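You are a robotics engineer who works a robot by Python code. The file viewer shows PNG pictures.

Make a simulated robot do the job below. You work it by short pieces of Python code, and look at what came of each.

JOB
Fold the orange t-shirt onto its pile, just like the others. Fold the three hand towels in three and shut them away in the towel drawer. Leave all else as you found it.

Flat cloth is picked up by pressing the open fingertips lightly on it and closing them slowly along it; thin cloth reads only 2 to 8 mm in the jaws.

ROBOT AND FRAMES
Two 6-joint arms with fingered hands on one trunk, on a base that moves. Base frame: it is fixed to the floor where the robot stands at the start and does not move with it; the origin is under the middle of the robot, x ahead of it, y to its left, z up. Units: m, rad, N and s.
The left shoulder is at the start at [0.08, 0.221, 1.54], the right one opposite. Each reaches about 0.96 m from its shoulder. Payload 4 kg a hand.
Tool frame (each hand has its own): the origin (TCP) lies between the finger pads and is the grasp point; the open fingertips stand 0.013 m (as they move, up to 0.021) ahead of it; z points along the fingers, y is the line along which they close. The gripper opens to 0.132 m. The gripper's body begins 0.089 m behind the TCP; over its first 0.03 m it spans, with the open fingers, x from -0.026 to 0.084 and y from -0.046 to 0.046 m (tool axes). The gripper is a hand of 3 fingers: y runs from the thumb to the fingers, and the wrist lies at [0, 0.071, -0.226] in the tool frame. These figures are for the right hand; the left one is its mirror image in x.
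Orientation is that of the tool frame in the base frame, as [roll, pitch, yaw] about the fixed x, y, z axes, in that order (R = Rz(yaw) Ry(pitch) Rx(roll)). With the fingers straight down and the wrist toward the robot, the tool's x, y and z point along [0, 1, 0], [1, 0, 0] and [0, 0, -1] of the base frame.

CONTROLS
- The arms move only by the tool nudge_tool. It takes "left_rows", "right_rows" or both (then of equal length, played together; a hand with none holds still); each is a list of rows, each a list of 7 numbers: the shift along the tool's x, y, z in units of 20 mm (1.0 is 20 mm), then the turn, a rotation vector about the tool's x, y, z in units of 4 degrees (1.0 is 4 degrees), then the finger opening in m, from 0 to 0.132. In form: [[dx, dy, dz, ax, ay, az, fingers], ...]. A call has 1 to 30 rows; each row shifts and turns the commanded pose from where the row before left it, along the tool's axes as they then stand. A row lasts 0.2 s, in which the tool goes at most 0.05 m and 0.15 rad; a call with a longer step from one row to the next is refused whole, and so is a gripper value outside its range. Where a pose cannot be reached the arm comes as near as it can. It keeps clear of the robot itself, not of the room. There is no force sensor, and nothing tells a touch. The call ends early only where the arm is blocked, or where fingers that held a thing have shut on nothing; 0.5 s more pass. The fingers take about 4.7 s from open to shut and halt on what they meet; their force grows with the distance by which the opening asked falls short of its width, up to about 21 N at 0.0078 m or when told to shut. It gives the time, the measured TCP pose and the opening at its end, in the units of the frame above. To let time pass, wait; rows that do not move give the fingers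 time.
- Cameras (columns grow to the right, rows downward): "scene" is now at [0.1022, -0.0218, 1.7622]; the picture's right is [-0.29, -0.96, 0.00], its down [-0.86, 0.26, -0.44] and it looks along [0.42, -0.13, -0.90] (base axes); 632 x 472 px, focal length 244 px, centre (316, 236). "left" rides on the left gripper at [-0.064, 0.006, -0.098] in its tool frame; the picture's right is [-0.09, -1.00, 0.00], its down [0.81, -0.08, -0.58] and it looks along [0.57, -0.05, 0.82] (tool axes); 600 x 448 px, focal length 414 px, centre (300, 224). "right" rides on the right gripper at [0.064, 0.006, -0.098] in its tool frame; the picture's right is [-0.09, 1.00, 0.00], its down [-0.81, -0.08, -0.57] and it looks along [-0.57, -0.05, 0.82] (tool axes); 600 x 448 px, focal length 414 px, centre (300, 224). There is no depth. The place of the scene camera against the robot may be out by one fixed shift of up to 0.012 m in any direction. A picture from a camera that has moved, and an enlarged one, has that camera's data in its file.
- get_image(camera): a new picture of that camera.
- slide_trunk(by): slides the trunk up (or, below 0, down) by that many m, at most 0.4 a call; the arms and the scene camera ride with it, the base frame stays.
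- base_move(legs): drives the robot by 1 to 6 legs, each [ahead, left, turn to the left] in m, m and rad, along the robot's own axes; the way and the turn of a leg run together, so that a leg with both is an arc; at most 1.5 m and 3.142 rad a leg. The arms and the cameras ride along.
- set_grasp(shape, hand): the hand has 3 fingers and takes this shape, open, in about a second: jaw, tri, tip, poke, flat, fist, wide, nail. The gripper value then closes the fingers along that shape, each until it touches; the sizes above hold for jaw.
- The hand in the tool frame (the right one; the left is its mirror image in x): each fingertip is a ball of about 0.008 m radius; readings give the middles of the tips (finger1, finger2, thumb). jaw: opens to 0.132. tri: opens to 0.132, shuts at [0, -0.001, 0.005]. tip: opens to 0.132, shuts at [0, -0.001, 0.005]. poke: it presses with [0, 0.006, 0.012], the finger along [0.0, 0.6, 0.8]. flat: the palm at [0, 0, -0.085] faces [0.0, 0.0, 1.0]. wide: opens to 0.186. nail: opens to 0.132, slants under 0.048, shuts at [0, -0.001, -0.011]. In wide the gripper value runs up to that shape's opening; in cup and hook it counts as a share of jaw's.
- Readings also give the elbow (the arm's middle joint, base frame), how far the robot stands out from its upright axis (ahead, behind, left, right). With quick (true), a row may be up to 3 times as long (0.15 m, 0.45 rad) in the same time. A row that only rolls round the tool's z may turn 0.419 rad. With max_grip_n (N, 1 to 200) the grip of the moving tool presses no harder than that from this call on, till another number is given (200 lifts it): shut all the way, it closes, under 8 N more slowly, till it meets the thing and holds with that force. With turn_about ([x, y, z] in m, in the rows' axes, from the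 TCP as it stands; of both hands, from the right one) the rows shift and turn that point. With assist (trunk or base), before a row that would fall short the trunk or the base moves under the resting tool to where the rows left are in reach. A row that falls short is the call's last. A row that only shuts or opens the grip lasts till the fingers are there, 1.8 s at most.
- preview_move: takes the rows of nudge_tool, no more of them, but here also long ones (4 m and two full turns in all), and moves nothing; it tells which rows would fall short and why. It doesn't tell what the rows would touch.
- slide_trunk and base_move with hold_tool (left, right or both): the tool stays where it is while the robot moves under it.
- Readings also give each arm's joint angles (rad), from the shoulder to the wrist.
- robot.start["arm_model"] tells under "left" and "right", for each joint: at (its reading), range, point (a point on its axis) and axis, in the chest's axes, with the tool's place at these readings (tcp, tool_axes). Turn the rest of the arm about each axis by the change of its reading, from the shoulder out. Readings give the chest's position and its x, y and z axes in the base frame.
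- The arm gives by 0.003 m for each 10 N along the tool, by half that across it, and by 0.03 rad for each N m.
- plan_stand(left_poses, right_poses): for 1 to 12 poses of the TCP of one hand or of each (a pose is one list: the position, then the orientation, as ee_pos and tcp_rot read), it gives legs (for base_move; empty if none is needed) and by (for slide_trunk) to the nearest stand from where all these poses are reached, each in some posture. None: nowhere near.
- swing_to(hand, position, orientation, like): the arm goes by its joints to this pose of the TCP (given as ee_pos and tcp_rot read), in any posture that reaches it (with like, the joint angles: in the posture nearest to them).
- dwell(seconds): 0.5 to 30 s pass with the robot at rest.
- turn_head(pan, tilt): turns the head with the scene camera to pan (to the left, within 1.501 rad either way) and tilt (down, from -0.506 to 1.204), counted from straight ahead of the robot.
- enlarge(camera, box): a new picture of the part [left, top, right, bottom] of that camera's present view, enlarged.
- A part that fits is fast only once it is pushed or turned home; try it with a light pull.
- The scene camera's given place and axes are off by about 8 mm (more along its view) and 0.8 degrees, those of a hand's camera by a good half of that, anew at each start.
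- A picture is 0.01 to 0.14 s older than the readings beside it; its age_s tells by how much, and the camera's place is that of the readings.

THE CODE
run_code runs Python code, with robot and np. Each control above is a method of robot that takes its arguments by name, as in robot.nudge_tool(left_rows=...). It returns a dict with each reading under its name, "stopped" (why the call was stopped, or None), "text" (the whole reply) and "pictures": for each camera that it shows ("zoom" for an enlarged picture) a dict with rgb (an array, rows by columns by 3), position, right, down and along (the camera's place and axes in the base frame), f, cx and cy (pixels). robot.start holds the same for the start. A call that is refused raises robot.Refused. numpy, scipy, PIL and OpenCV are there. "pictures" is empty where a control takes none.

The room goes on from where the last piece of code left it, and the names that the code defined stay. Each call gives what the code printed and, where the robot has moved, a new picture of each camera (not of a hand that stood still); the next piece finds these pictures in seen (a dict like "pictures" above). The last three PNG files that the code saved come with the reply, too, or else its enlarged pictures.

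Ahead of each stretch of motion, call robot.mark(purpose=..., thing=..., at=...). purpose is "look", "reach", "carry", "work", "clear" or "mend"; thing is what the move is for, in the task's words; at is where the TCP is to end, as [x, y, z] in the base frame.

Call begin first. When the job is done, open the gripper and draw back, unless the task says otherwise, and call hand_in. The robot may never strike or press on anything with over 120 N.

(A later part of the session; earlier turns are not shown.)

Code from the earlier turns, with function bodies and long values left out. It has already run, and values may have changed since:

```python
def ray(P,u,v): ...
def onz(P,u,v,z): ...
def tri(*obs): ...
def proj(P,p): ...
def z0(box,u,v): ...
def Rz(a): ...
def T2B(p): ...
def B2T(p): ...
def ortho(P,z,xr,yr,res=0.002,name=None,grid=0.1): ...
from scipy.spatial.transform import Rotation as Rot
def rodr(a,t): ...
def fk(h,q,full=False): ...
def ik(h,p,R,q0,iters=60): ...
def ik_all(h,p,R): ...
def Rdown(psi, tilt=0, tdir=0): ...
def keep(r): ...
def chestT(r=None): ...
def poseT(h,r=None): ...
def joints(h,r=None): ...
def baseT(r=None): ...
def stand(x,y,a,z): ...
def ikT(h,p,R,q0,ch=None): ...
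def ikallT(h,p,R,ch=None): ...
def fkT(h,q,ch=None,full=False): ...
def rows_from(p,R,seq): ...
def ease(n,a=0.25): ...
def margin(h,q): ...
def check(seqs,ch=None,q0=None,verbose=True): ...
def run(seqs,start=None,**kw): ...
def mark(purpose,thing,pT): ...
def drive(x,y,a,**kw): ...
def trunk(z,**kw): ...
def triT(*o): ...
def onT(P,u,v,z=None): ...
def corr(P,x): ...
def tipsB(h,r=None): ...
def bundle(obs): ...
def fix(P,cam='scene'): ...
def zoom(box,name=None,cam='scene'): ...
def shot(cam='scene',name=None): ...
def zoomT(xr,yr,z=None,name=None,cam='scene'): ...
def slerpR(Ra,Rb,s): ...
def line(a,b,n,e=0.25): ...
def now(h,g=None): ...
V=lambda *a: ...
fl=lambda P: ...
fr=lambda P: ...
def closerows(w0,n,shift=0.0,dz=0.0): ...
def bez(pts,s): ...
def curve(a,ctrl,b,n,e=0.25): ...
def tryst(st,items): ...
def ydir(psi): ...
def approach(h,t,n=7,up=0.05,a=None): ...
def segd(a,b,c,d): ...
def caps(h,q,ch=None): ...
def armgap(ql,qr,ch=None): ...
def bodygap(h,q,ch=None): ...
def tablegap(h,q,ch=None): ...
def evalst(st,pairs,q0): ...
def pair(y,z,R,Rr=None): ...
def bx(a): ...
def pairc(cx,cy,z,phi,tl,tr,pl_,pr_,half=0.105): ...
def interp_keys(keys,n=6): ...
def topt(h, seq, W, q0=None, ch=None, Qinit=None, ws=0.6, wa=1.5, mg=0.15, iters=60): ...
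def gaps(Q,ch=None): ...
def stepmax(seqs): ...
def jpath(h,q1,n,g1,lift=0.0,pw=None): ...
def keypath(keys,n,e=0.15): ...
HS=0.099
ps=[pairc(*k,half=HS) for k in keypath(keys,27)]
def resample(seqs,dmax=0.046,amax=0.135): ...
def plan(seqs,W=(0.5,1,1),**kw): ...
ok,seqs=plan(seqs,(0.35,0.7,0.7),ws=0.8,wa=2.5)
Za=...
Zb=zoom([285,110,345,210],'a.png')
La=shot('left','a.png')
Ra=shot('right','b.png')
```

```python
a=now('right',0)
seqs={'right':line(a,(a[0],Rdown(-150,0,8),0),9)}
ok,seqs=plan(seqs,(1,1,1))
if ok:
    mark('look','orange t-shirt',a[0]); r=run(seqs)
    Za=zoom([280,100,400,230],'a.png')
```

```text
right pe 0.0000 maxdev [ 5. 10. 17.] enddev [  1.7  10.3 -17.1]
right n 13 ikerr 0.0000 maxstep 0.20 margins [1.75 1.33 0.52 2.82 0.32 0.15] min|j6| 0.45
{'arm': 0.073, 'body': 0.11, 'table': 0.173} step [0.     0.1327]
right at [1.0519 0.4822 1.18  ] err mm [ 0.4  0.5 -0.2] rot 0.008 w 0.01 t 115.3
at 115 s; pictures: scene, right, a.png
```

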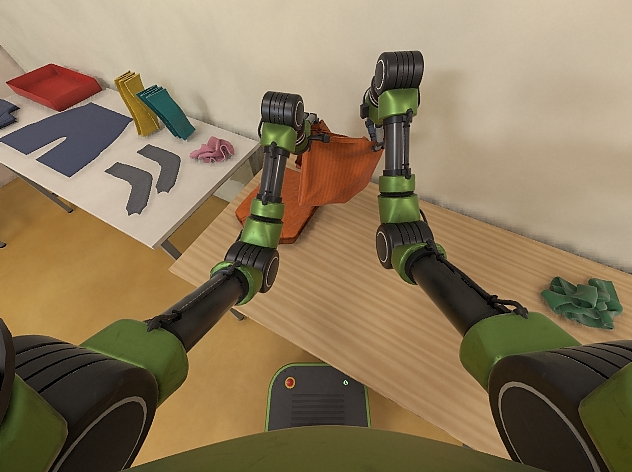

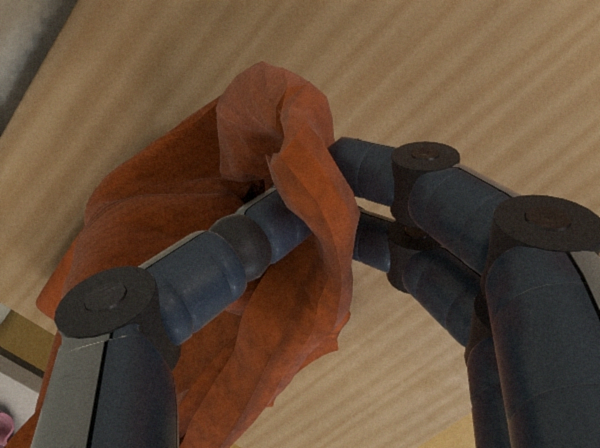

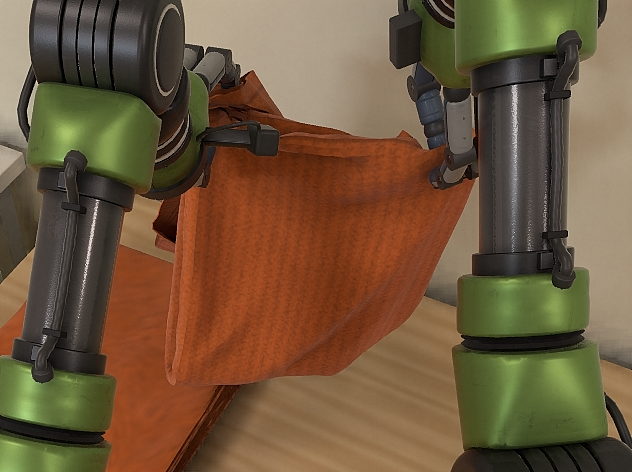

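```python
Ra=shot('right')
for z in (0.81,0.86,0.95,1.05): print(z,onT(Ra,38,305,z),onT(Ra,92,195,z),onT(Ra,218,98,z),onT(Ra,338,348,z))
Zc=zoom([0,60,300,448],'a.png','right')
_=ortho(Ra,0.83,(0.85,1.35),(0.35,1.0),0.0008,'b.png')
for z in (0.81,0.86,0.9): print(z,onT(Za,170,384,z),onT(Za,333,374,z),onT(Za,420,300,z))
```

```text
0.81 [1.1408 0.9787 0.81  ] [1.1672 0.7731 0.81  ] [1.1187 0.5712 0.81  ] [0.7702 0.7404 0.81  ]
0.86 [1.1348 0.9234 0.86  ] [1.1585 0.7392 0.86  ] [1.115  0.5583 0.86  ] [0.8028 0.7099 0.86  ]
0.95 [1.124  0.8238 0.95  ] [1.1427 0.6782 0.95  ] [1.1084 0.5352 0.95  ] [0.8615 0.655  0.95  ]
1.05 [1.1121 0.7132 1.05  ] [1.1253 0.6104 1.05  ] [1.101  0.5094 1.05  ] [0.9268 0.5941 1.05  ]
0.81 [1.0009 0.7297 0.81  ] [1.1048 0.5639 0.81  ] [1.2682 0.5156 0.81  ]
0.86 [0.9662 0.7066 0.86  ] [1.0637 0.551  0.86  ] [1.2171 0.5055 0.86  ]
0.9 [0.9383 0.6882 0.9   ] [1.0308 0.5406 0.9   ] [1.1762 0.4975 0.9   ]
at 116 s; pictures: a.png, b.png
```

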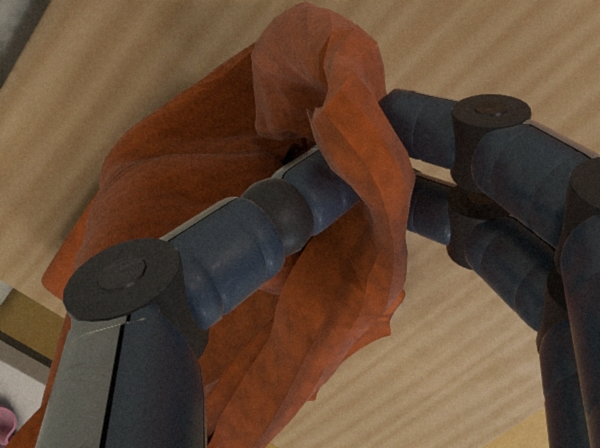

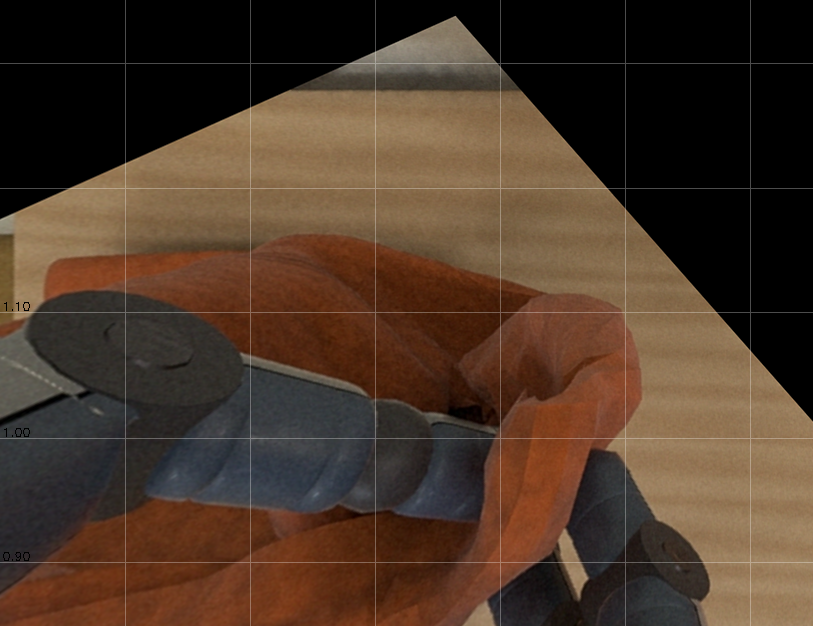

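```python
mark('mend','orange t-shirt',V(0.84,0.29,1.18))
r=drive(0.09,0.38,3)
print(poseT('left')[0],poseT('right')[0])
Za=zoomT((0.7,1.0),(0.05,0.6),z=1.0,name='a.png')
```

```text
base [0.0871 0.3817 3.0731] [0.81, 0.29, 0.31, 0.3]
[0.8774 0.4454 1.1794] [0.8201 0.2562 1.1792]
at 118 s; pictures: scene, right, left, a.png
```

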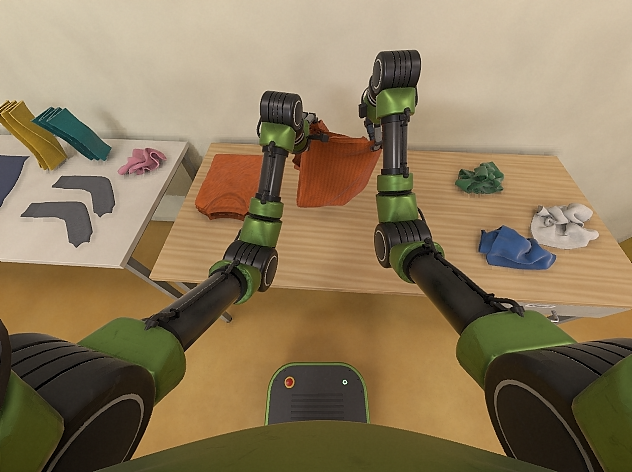

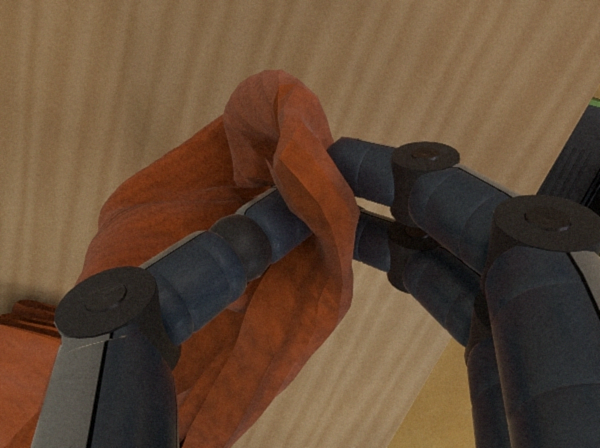

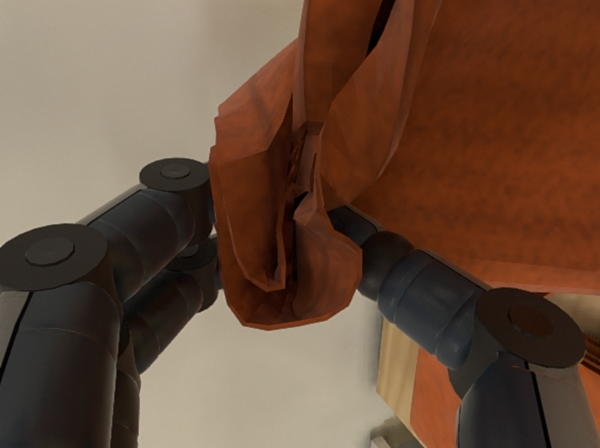

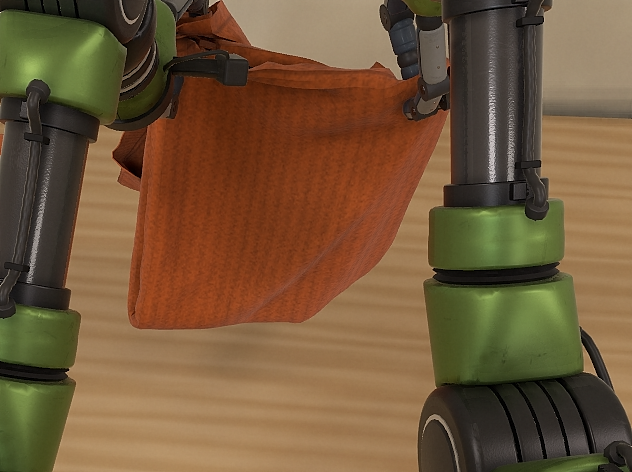

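```python
keys=[(0.849,0.351,1.179,-106.8,62,0,-14,-157),(0.82,0.36,1.10,-92,58,10,0,-150),(0.70,0.36,0.99,-90,52,20,3,-148),(0.56,0.36,0.87,-90,45,25,3,-148)]
ps=[pairc(*k,half=HS) for k in keypath(keys,18)]
seqs={h:[(*p[h],0) for p in ps] for h in ('left','right')}
ok,seqs=plan(seqs,(0.35,0.7,0.7))
if ok:
    mark('mend','orange t-shirt',seqs['left'][-1][0]); r=run(seqs)
    Za=zoomT((0.45,1.05),(0.1,0.65),z=0.82,name='a.png')
```

```text
left pe 0.0000 maxdev [4. 2. 1.] enddev [ 2.3 -0.1  0.2]
right pe 0.0000 maxdev [5. 7. 1.] enddev [-4.5 -1.1 -0.6]
left n 18 ikerr 0.0000 maxstep 0.07 margins [1.36 1.04 0.58 2.8  0.15 2.51] min|j6| 1.81
right n 18 ikerr 0.0000 maxstep 0.09 margins [1.67 0.79 0.44 2.61 0.35 0.15] min|j6| 0.77
{'arm': 0.062, 'body': 0.018, 'table': 0.121} step [0.031 0.07 ]
left at [0.5602 0.4593 0.8701] err mm [0.2 0.3 0.1] rot 0.004 w 0.0126 t 122.5
right at [0.5595 0.2612 0.8706] err mm [-0.5  0.2  0.6] rot 0.002 w 0.0098 t 122.5
at 122 s; pictures: scene, right, left, a.png
```

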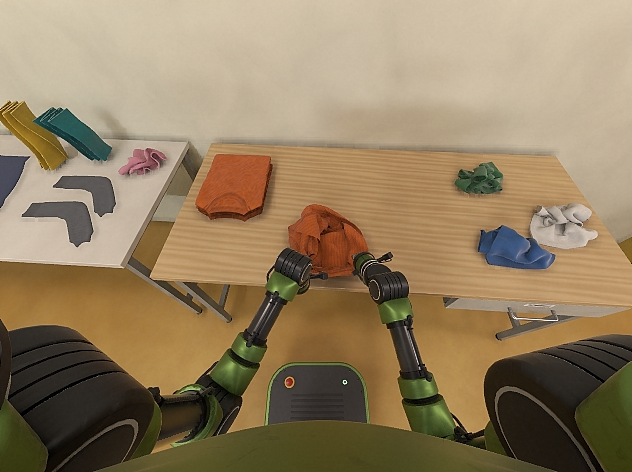

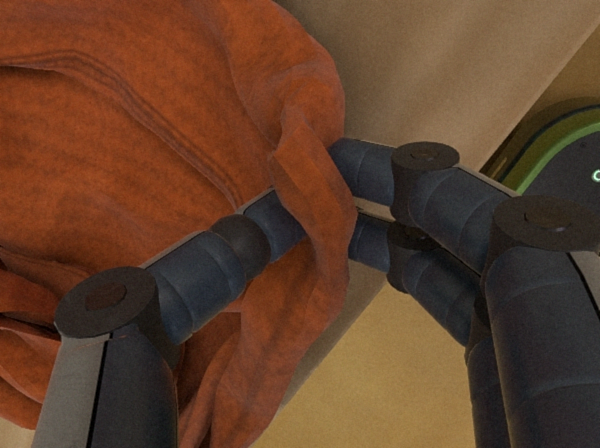

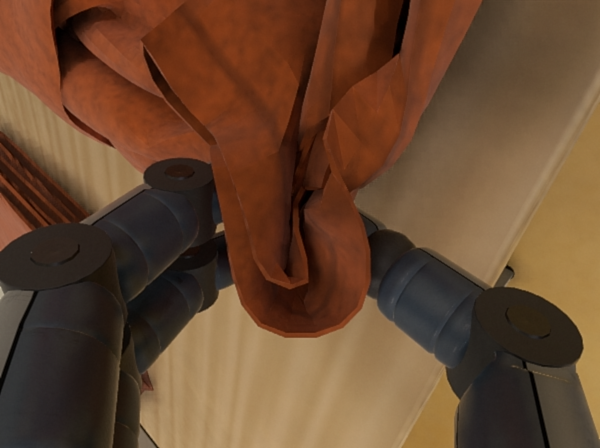

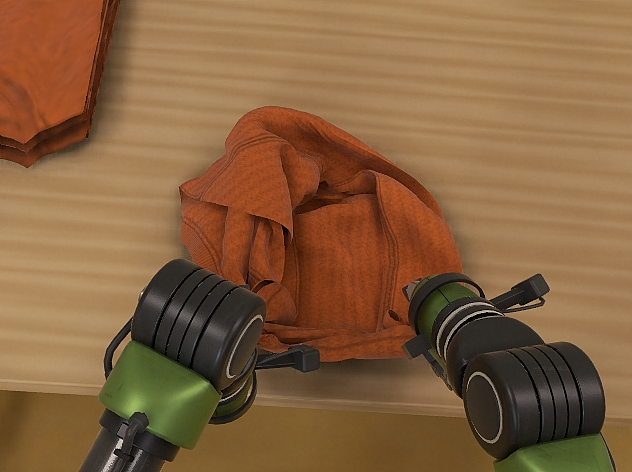

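```python
seqs={}
for h,sy in (('left',1),('right',-1)):
    a=now(h,0); b=(V(0.505,a[0][1],0.835),a[1],0.0); c=(V(0.492,a[0][1],0.835),a[1],0.06); d=(V(0.47,a[0][1]+0.10*sy,0.93),a[1],0.06)
    seqs[h]=line(a,b,4)+line((b[0],b[1],0.012),c,8,0.01)+curve(c,[V(0.44,a[0][1],0.84)],d,6)
ok,seqs=plan(seqs,(0.7,0.7,0.7))
if ok:
    mark('mend','orange t-shirt',V(0.505,0.46,0.835)); r=run(seqs)
    Za=zoomT((0.42,0.95),(0.12,0.62),z=0.82,name='a.png')
```

```text
left pe 0.0001 maxdev [4. 3. 1.] enddev [-3.6  2.9 -1. ]
right pe 0.0001 maxdev [ 4. 12.  5.] enddev [ 4.3 12.4  5.4]
left n 18 ikerr 0.0000 maxstep 0.10 margins [1.26 0.72 0.17 2.83 0.15 2.42] min|j6| 1.68
right n 18 ikerr 0.0000 maxstep 0.08 margins [1.62 0.41 0.14 2.54 1.27 0.29] min|j6| 0.56
{'arm': 0.062, 'body': -0.004, 'table': 0.103} step [0.0313 0.0868]
at 122 s; pictures: none, as the robot has not moved
```

```python
mark('mend','orange t-shirt',V(0.505,0.46,0.835))
b=baseT(); r=drive(b[0]-0.06,b[1],b[2])
seqs={}
for h,sy in (('left',1),('right',-1)):
    a=now(h,0); b=(V(0.505,a[0][1],0.835),a[1],0.0); c=(V(0.495,a[0][1],0.835),a[1],0.06); d=(V(0.50,a[0][1]+0.13*sy,0.93),a[1],0.06)
    seqs[h]=line(a,b,3)+line((b[0],b[1],0.012),c,8,0.01)+curve(c,[V(0.45,a[0][1]+0.03*sy,0.85)],d,6)
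ok,seqs=plan(seqs,(0.7,0.7,0.7))
if ok:
    r=run(seqs)
    Za=zoomT((0.42,0.95),(0.12,0.62),z=0.82,name='a.png')
```

```text
base [0.0318 0.3855 3.4168] [0.5, 0.29, 0.32, 0.3]
left pe 0.0000 maxdev [6. 3. 1.] enddev [-5.8  2.2 -0.9]
right pe 0.0000 maxdev [2. 4. 3.] enddev [-1.   4.4  2.6]
left n 17 ikerr 0.0000 maxstep 0.09 margins [1.36 0.92 0.34 2.82 0.15 2.51] min|j6| 1.71
right n 17 ikerr 0.0000 maxstep 0.09 margins [1.6  0.72 0.28 2.37 0.97 0.32] min|j6| 0.67
{'arm': 0.061, 'body': -0.021, 'table': 0.102} step [0.0345 0.0497]
at 124 s; pictures: scene, right, left
```

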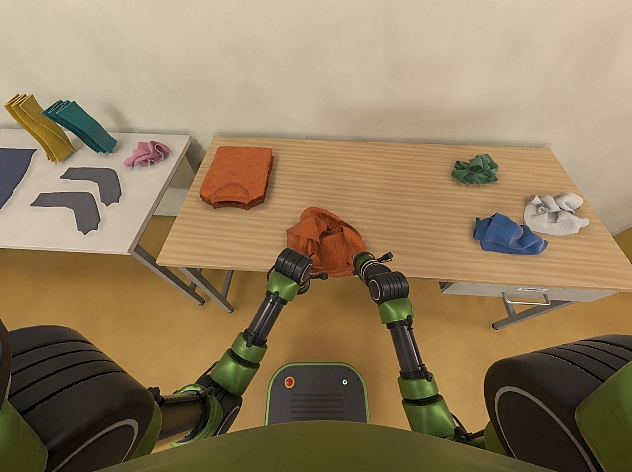

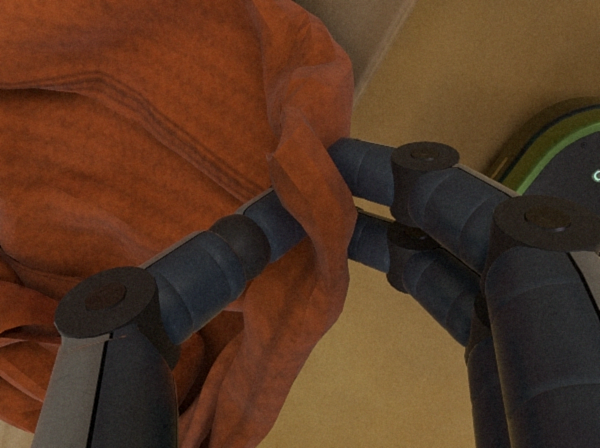

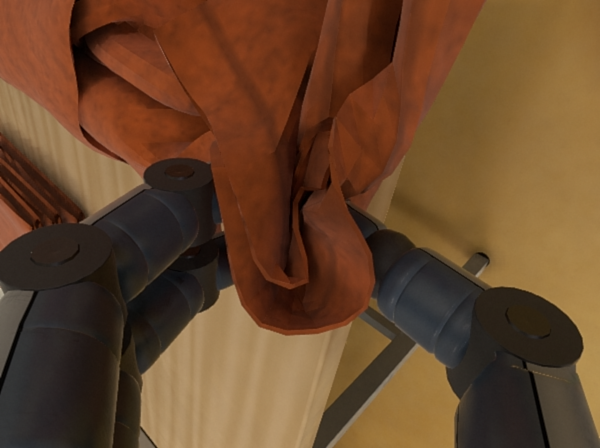

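```python
seqs={}
for h,sy in (('left',1),('right',-1)):
    a=now(h,0); b=(V(0.508,a[0][1],0.835),a[1],0.0); c=(V(0.50,a[0][1],0.835),a[1],0.06); d=(V(0.53,a[0][1]+0.08*sy,0.96),a[1],0.06)
    seqs[h]=line(a,b,3)+line((b[0],b[1],0.012),c,8,0.01)+curve(c,[V(0.465,a[0][1],0.87)],d,6)
ok,seqs=plan(seqs,(0.7,0.7,0.7))
_,Q=check(seqs,verbose=False)
for h in Q: print(np.round([bodygap(h,q) for q in Q[h]],3))
pv=robot.preview_move(**{h+'_rows':rows_from(*poseT(h),seqs[h]) for h in seqs}); print(pv['text'])
if pv.get('every row is in reach') is not None or 'every row is in reach' in pv['text']:
    r=run(seqs)
    Za=zoomT((0.42,0.95),(0.12,0.62),z=0.82,name='a.png')
```

```text
left pe 0.0000 maxdev [10.  2.  2.] enddev [-9.7  0.2 -1.8]
right pe 0.0000 maxdev [1. 3. 2.] enddev [0.7 3.3 1.9]
left n 17 ikerr 0.0000 maxstep 0.10 margins [1.36 0.99 0.35 2.83 0.15 2.52] min|j6| 1.71
right n 17 ikerr 0.0000 maxstep 0.09 margins [1.68 0.78 0.27 2.51 0.95 0.32] min|j6| 0.67
{'arm': 0.061, 'body': 0.002, 'table': 0.101} step [0.0326 0.0565]
[0.036 0.036 0.037 0.036 0.036 0.036 0.036 0.036 0.036 0.036 0.036 0.035 0.035 0.034 0.033 0.032 0.033]
[0.019 0.019 0.019 0.019 0.019 0.019 0.019 0.019 0.018 0.018 0.017 0.016 0.013 0.008 0.003 0.002 0.004]
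every row is in reach
left fingertips at the last pose, as now bent (base frame): [[0.4, 0.639, 0.968], [0.394, 0.662, 0.967], [0.383, 0.645, 0.952]]
right fingertips at the last pose, as now bent (base frame): [[0.475, 0.284, 0.956], [0.46, 0.302, 0.95], [0.478, 0.305, 0.961]]
left at [0.5291 0.5379 0.9611] err mm [-0.9 -0.1  1.1] rot 0.003 w 0.0596 t 128.6
right at [0.5289 0.1796 0.9604] err mm [-1.1 -0.4  0.4] rot 0.006 w 0.0594 t 128.6
at 129 s; pictures: scene, right, left, a.png
```

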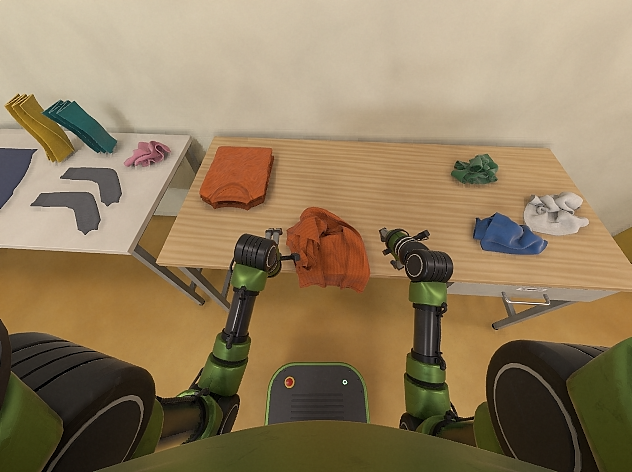

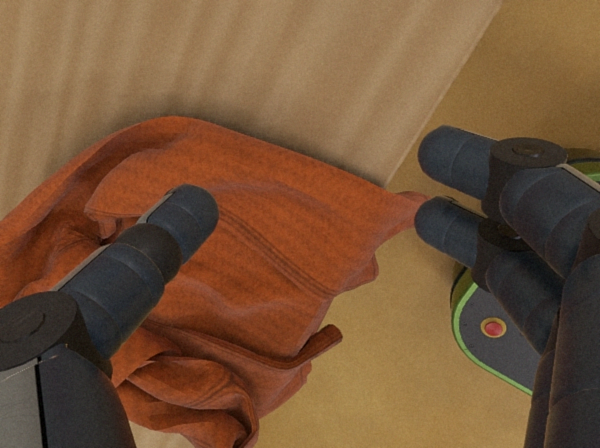

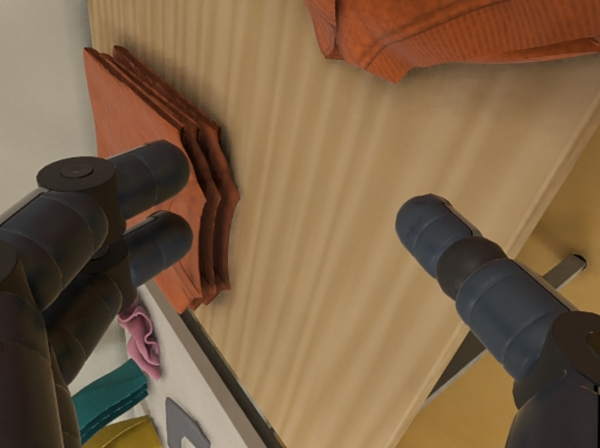

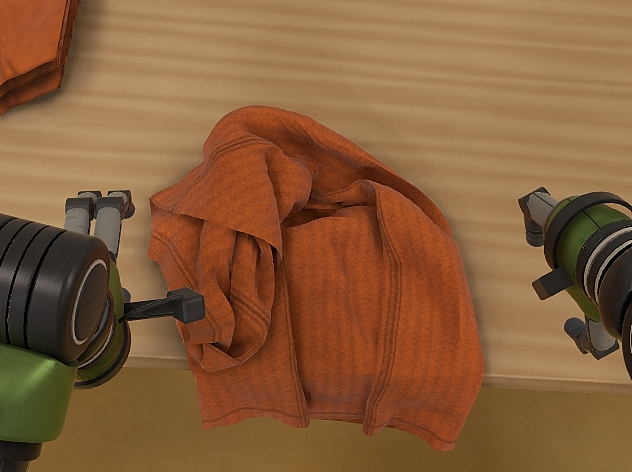

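```python
Zs=zoomT((0.48,0.78),(0.36,0.58),z=0.82,name='b.png'); Zs0=Za; Lp=fl(seen['left'])
mark('mend','orange t-shirt',V(0.85,0.2,0.96))
r=drive(0.35,0.40,5)
print(poseT('left')[0],poseT('right')[0])
Za=zoomT((0.46,0.86),(0.2,0.62),z=0.82,name='a.png')
```

```text
base [0.336  0.3963 4.6201] [0.54, 0.29, 0.31, 0.31]
[0.8294 0.563  0.961 ] [0.8384 0.2049 0.9606]
at 132 s; pictures: scene, right, left, b.png, a.png
```

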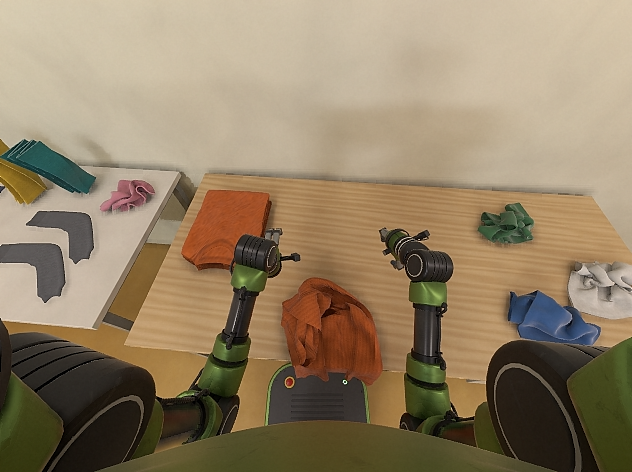

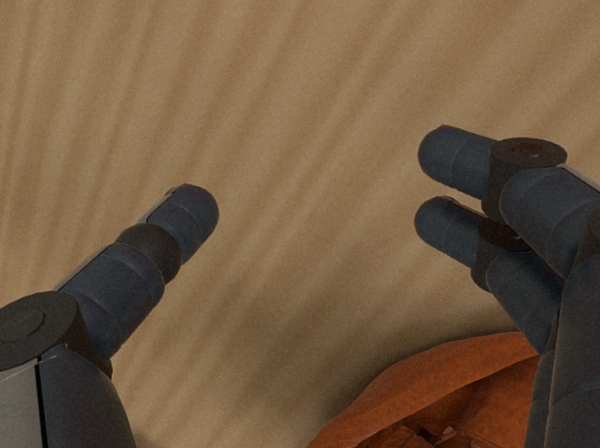

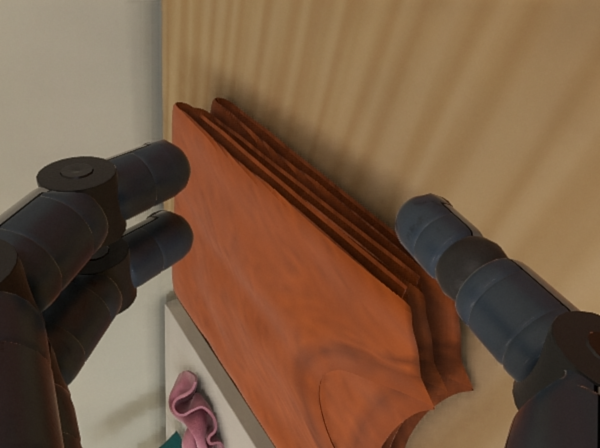

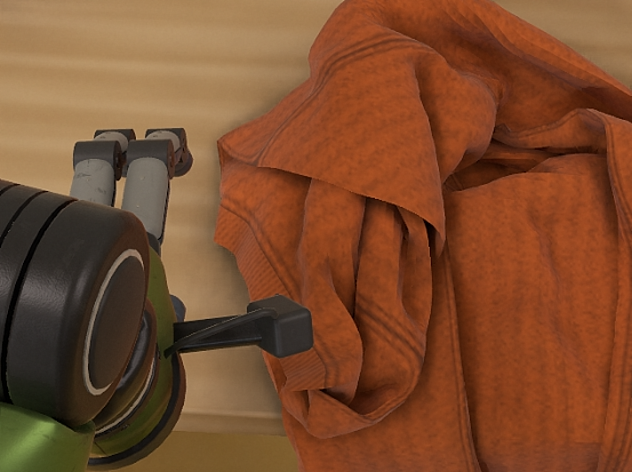

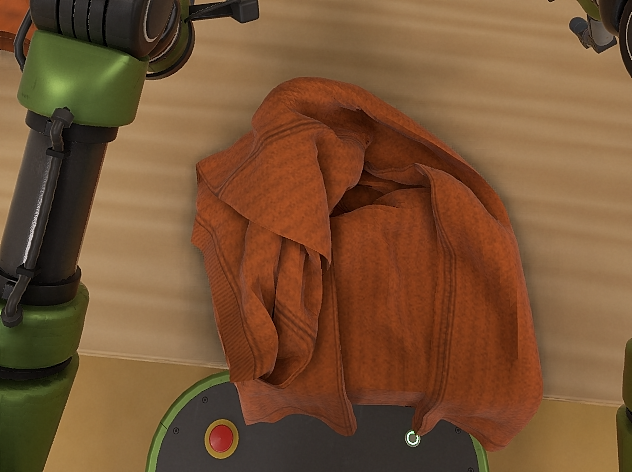

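```python
sh,res=triT((Za,197,164),(Zs,219,140)); print(sh,res,triT((Za,192,240),(Zs,215,241)),triT((Za,330,264),(Zs,444,245)))
mark('mend','orange t-shirt',V(0.66,0.52,0.88))
trunk(1.35)
ql=ikT('left',V(0.90,0.76,1.0),Rdown(-140),V(0,0.4,1.6,-0.4,-1.5,-2.4)); print(ql)
sl=jpath('left',ql[0],20,0.04,pw=[0.6,0.7,0.7,1,1,1])
a=now('right'); sr=curve(a,[V(0.72,0.3,0.96)],(V(sh[0]-0.008,sh[1]-0.025,0.88),Rdown(-100),0.036),20)
sr=topt('right',sr,(0.7,0.7,0.7))[0]
seqs=resample({'left':sl,'right':sr})
ok,Q=check(seqs); g=gaps(Q); print(g,stepmax(seqs)); print(np.array([s[0] for s in seqs['left']])[::4])
if ok and g['arm']>0.02 and g['table']>0.02:
    r=run(seqs)
```

```text
[0.6915 0.5448 0.7991] [0.0003 0.0003] (array([0.6172, 0.5371, 0.8064]), array([0.0004, 0.0004])) (array([0.5983, 0.4059, 0.8463]), array([0.0002, 0.0002]))
chest [0.2348, 0.4632, 1.3501]
(array([ 0.1191,  0.4059,  1.9129, -0.3132, -1.678 , -2.7835]), np.float64(1.314125057177485e-06))
left n 36 ikerr 0.0000 maxstep 0.16 margins [1.63 1.05 0.37 2.55 0.15 0.22] min|j6| 1.68
right n 36 ikerr 0.0000 maxstep 0.05 margins [1.1  0.89 0.15 2.51 0.52 0.33] min|j6| 1.09
{'arm': 0.066, 'body': 0.005, 'table': 0.118} [0.0261 0.1331]
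[[0.848  0.573  0.9226]
 [0.9026 0.5843 0.953 ]
 [0.9211 0.5881 0.9659]
 [0.9302 0.5949 0.9735]
 [0.9322 0.6072 0.977 ]
 [0.929  0.6266 0.9783]
 [0.9223 0.6539 0.9795]
 [0.9139 0.6888 0.9831]
 [0.9051 0.7304 0.9913]]
left at [0.8996 0.7601 0.9987] err mm [-0.4  0.1 -1.3] rot 0.003 w 0.0396 t 142.6
right at [0.6834 0.5205 0.8787] err mm [-0.2  0.7 -1.3] rot 0.005 w 0.0358 t 142.6
at 143 s; pictures: scene, right, left
```

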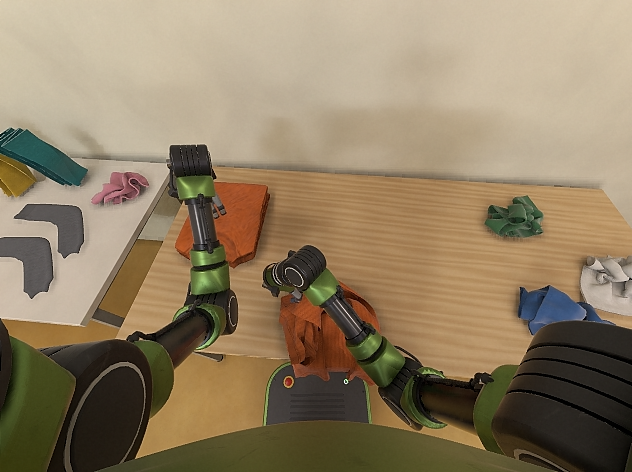

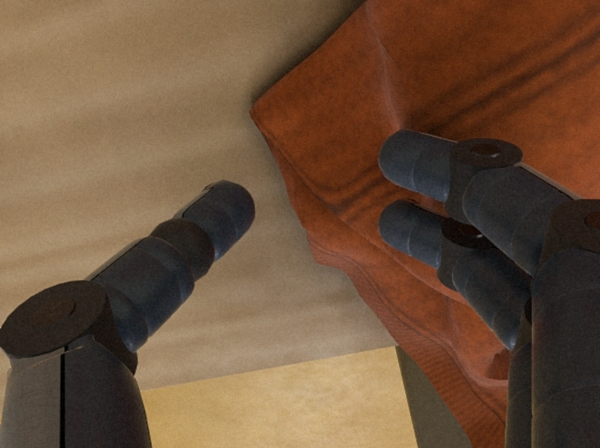

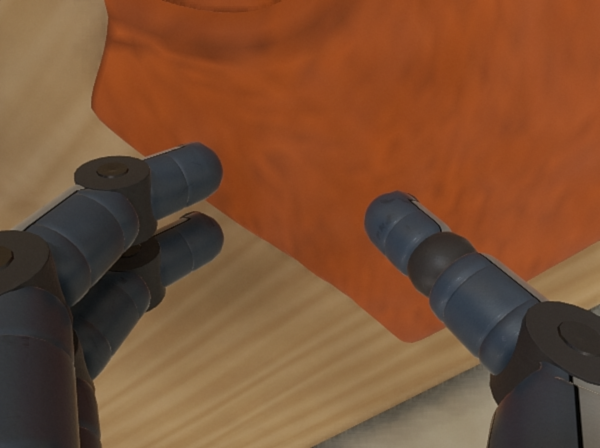

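```python
Rp=fr(seen['right']); c_=triT((Rp,250,112),(Za,197,164),(Zs,219,140)); print(c_,onT(Rp,365,2,0.815),onT(Rp,315,260,0.806))
c_=onT(Rp,250,112,0.807); print(c_)
p=c_+ydir(-95)*0.034+V(-0.004,0,0); p[2]=0.8135
t=(p,Rdown(-95),0.036)
seqs={'right':approach('right',t,4,0.03)}
ok,Q=check(seqs)
if ok:
    mark('mend','orange t-shirt',p); r=run(seqs); shot('right','a.png')
    r=keep(robot.nudge_tool(right_rows=closerows(0.036,9,0.008))); print(poseT('right')[0],r['right_gripper_width'])
```

```text
(array([0.691 , 0.545 , 0.8002]), array([0.0006, 0.0006, 0.0002])) [0.7218 0.4899 0.815 ] [0.6058 0.5383 0.806 ]
[0.693  0.5441 0.807 ]
right n 6 ikerr 0.0000 maxstep 0.05 margins [1.11 1.1  0.52 2.43 0.58 0.37] min|j6| 1.32
right at [0.6859 0.5103 0.8214] err mm [-0.1  0.1  7.9] rot 0.010 w 0.0368 t 144.5
[0.6866 0.5033 0.8182] 0.0124
at 147 s; pictures: scene, right, a.png
```

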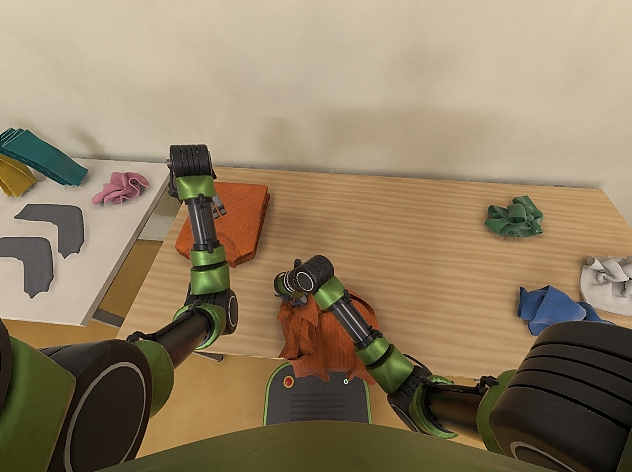

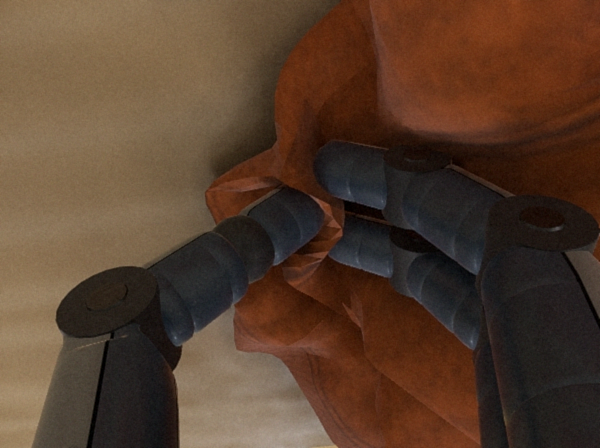

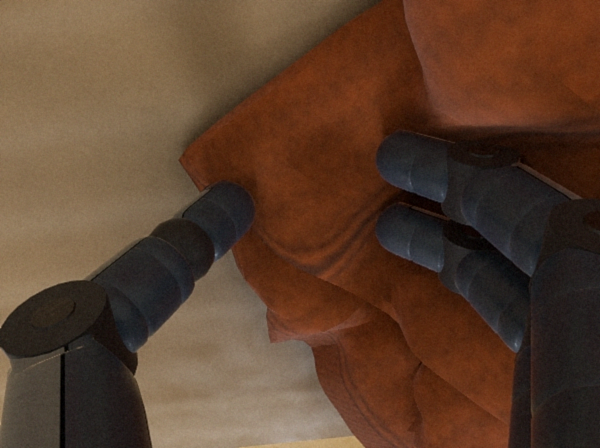

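```python
a=now('right',0)
seqs={'right':curve(a,[V(0.74,0.51,0.90),V(0.88,0.45,0.89)],(V(0.97,0.32,0.87),Rdown(-140),0),14)}
ok,seqs=plan(seqs,(0.7,0.7,0.7))
if ok:
    mark('mend','orange t-shirt',seqs['right'][-1][0]); r=run(seqs)
    Za=zoomT((0.46,1.1),(0.15,0.62),z=0.82,name='a.png')
```

```text
right pe 0.0000 maxdev [1. 1. 0.] enddev [ 0. -0.  0.]
right n 14 ikerr 0.0000 maxstep 0.06 margins [1.17 1.11 0.6  2.43 0.56 0.35] min|j6| 1.32
{'arm': 0.095, 'body': 0.035, 'table': 0.095} step [0.0322 0.0716]
right at [0.9692 0.3194 0.8659] err mm [-0.8 -0.6 -4.1] rot 0.007 w 0.0072 t 150.4
at 150 s; pictures: scene, right, a.png
```

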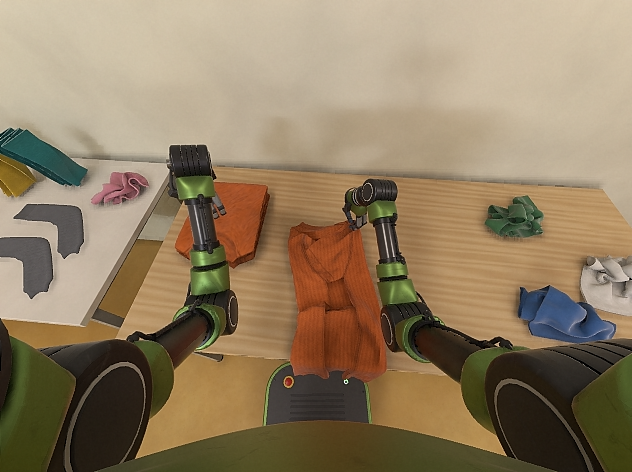

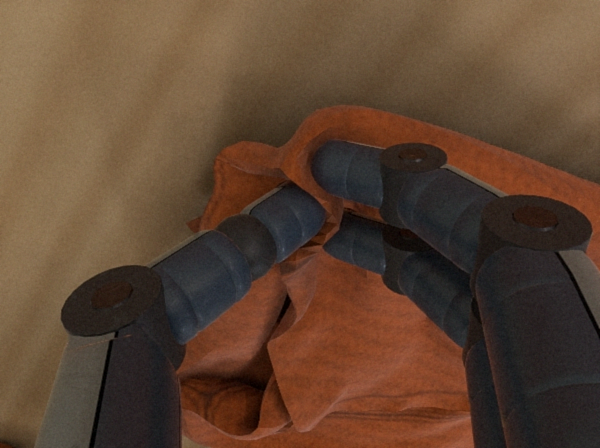

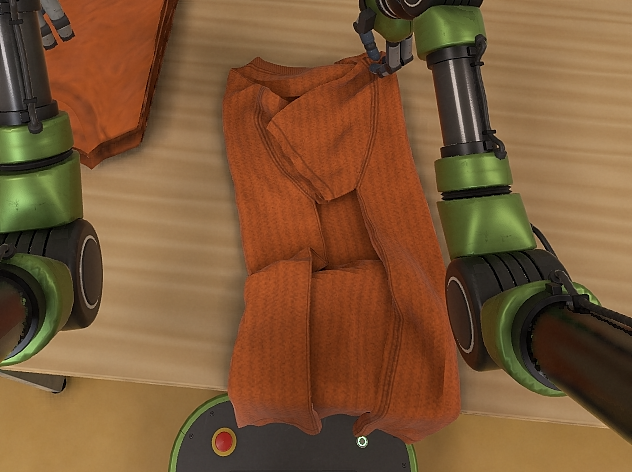

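```python
ls=onT(Za,230,70,0.81); print(ls,onT(Za,258,57,0.81),onT(Za,240,428,0.79),onT(Za,410,444,0.79),onT(Za,228,392,0.805),onT(Za,460,410,0.805))
a=now('left'); t=(V(ls[0]-0.03,ls[1]-0.015,0.88),Rdown(-155),0.036)
seqs={'left':curve(a,[V(0.93,0.55,0.99)],t,9)}
ok,seqs=plan(seqs,(1,1,1))
if ok:
    mark('mend','orange t-shirt',t[0]); r=run(seqs)
    Lp=shot('left'); _=ortho(Lp,0.812,(0.8,1.08),(0.28,0.62),0.0005,'a.png',grid=0.05)
```

```text
[0.967  0.5478 0.81  ] [0.9961 0.5062 0.81  ] [0.4769 0.47   0.79  ] [0.4771 0.2725 0.79  ] [0.5118 0.4877 0.805 ] [0.5153 0.2161 0.805 ]
left pe 0.0001 maxdev [0. 0. 1.] enddev [-0.1 -0.3 -0.3]
left n 9 ikerr 0.0000 maxstep 0.07 margins [1.54 1.49 0.64 2.43 0.32 0.24] min|j6| 1.41
{'arm': 0.11, 'body': 0.127, 'table': 0.144} step [0.038  0.0408]
left at [0.9371 0.5328 0.8795] err mm [ 0.  -0.  -0.5] rot 0.005 w 0.0356 t 153.4
at 153 s; pictures: scene, left, a.png
```

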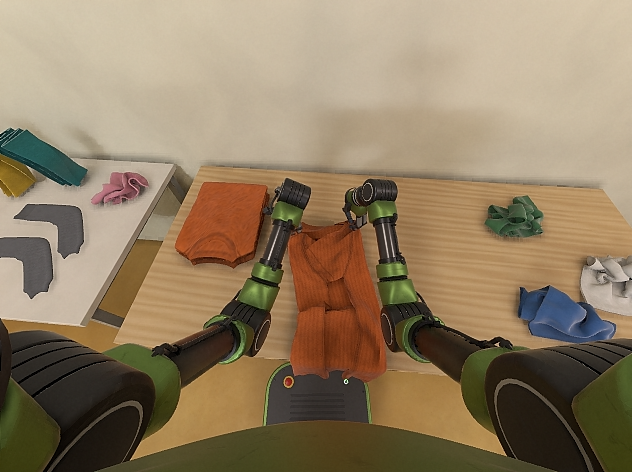

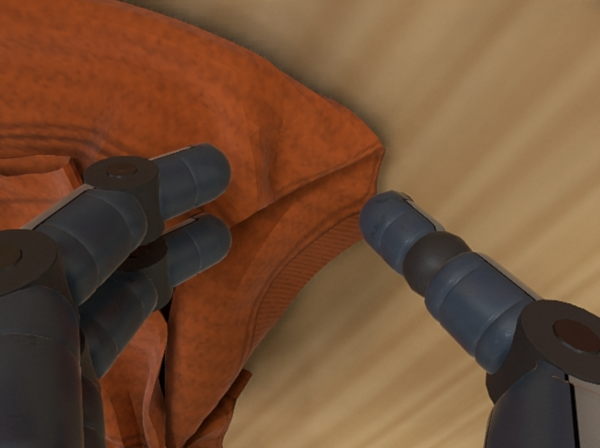

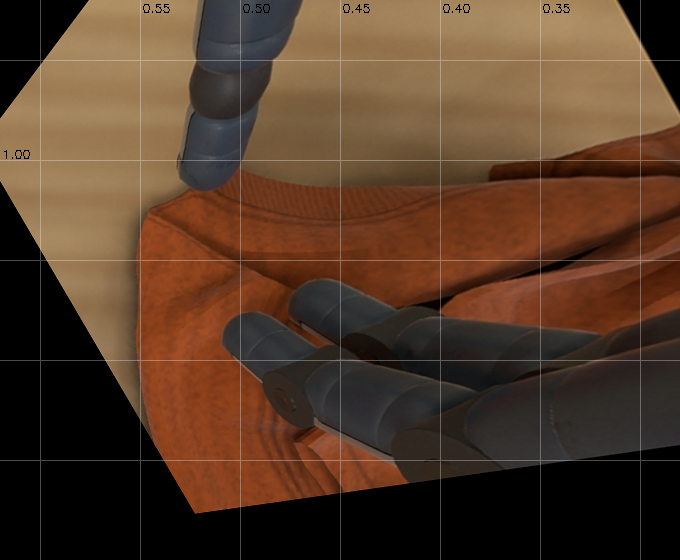

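```python
t=(V(0.943,0.523,0.8145),Rdown(-155),0.036)
seqs={'left':approach('left',t,4,0.03)}
ok,Q=check(seqs)
if ok:
    mark('mend','orange t-shirt',t[0]); r=run(seqs)
    r=keep(robot.nudge_tool(left_rows=closerows(0.036,9,0.008))); print(poseT('left')[0],r['left_gripper_width'])
    if r['left_gripper_width']>0.005:
        seqs={'left':curve(now('left',0),[V(0.97,0.51,0.87)],(V(1.09,0.462,0.86),Rdown(-160,10,0),0),9),'right':line(now('right',0),(V(1.09,0.257,0.86),Rdown(-150,10,0),0),9)}
        ok,seqs=plan(seqs,(0.7,0.7,0.7))
        if ok:
            r=run(seqs); Za=zoomT((0.44,1.18),(0.12,0.6),z=0.82,name='a.png'); _=ortho(Za,0.812,(0.4,1.2),(0.1,0.65),0.0012,'b.png')
```

```text
left n 6 ikerr 0.0000 maxstep 0.05 margins [1.52 1.48 0.97 2.41 0.63 0.51] min|j6| 1.24
left at [0.9431 0.5233 0.8176] err mm [0.1 0.3 3.1] rot 0.005 w 0.0358 t 155.3
[0.9359 0.5201 0.8158] 0.0116
left pe 0.0001 maxdev [1. 2. 1.] enddev [0.3 1.3 0.9]
right pe 0.0000 maxdev [0. 0. 0.] enddev [0.1 0.2 0.1]
left n 9 ikerr 0.0000 maxstep 0.10 margins [1.49 1.47 0.91 2.33 0.74 0.58] min|j6| 0.92
right n 9 ikerr 0.0000 maxstep 0.05 margins [1.77 1.48 0.97 2.53 0.71 0.36] min|j6| 0.98
{'arm': 0.096, 'body': 0.121, 'table': 0.093} step [0.0242 0.0391]
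left at [1.0903 0.462  0.8594] err mm [ 0.3 -0.  -0.6] rot 0.003 w 0.01 t 160.9
right at [1.0898 0.257  0.8589] err mm [-0.2  0.  -1.1] rot 0.002 w 0.0072 t 160.9
at 161 s; pictures: scene, right, left, a.png, b.png
```

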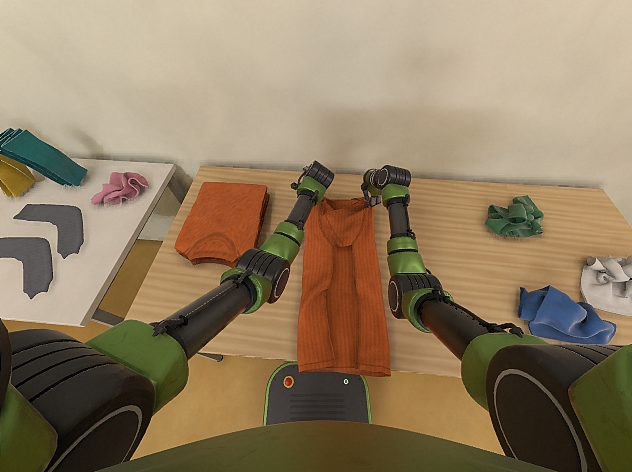

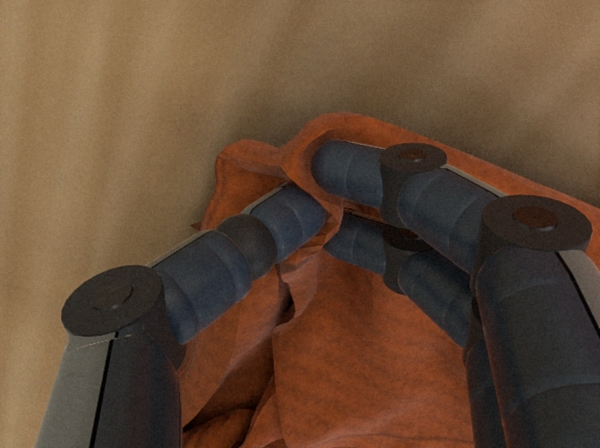

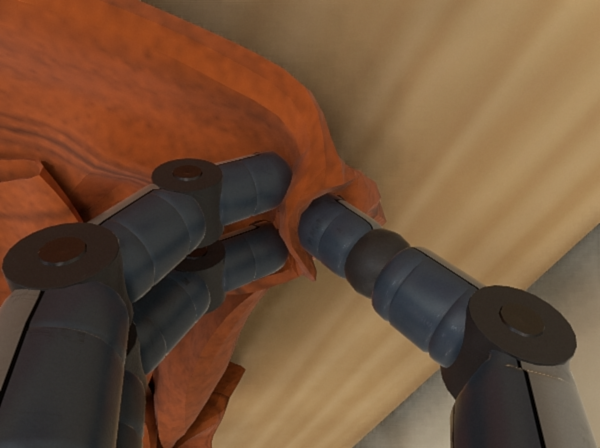

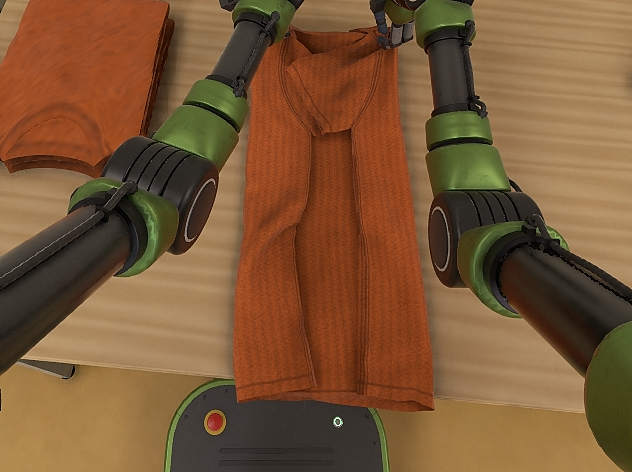

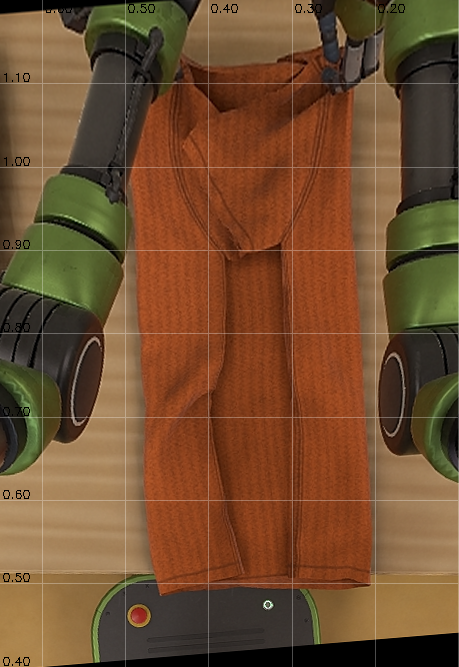

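```python
seqs={'left':curve(now('left',0),[V(1.06,0.46,0.95)],(V(0.985,0.455,0.98),Rdown(-158,15,0),0),7),'right':curve(now('right',0),[V(1.06,0.255,0.95)],(V(0.985,0.25,0.98),Rdown(-150,15,0),0),7)}
ok,seqs=plan(seqs,(0.7,0.7,0.7))
if ok:
    mark('work','orange t-shirt',V(0.69,0.45,0.98)); r=run(seqs)
    Za=zoomT((0.44,1.1),(0.12,0.6),z=0.86,name='a.png')
    b=baseT(); r=drive(b[0]-0.29,b[1]-0.005,b[2]); print(poseT('left')[0],poseT('right')[0])
    Zb=zoomT((0.44,0.95),(0.12,0.6),z=0.86,name='b.png')
```

```text
left pe 0.0001 maxdev [1. 1. 0.] enddev [-0.8 -0.4  0. ]
right pe 0.0001 maxdev [1. 1. 0.] enddev [-0.5 -0.5 -0.2]
left n 7 ikerr 0.0000 maxstep 0.13 margins [1.39 1.52 0.88 2.31 0.63 0.56] min|j6| 0.94
right n 7 ikerr 0.0000 maxstep 0.12 margins [1.86 1.44 0.62 2.55 0.65 0.29] min|j6| 0.99
{'arm': 0.094, 'body': 0.139, 'table': 0.131} step [0.0282 0.0299]
left at [0.9847 0.4551 0.9801] err mm [-0.3  0.1  0.1] rot 0.005 w 0.01 t 162.9
right at [0.9855 0.2503 0.9806] err mm [0.5 0.3 0.6] rot 0.003 w 0.0072 t 162.9
base [0.0526 0.3873 4.1044] [0.7, 0.29, 0.32, 0.29]
[0.6969 0.4441 0.9804] [0.696  0.239  0.9814]
at 166 s; pictures: scene, right, left, a.png, b.png
```

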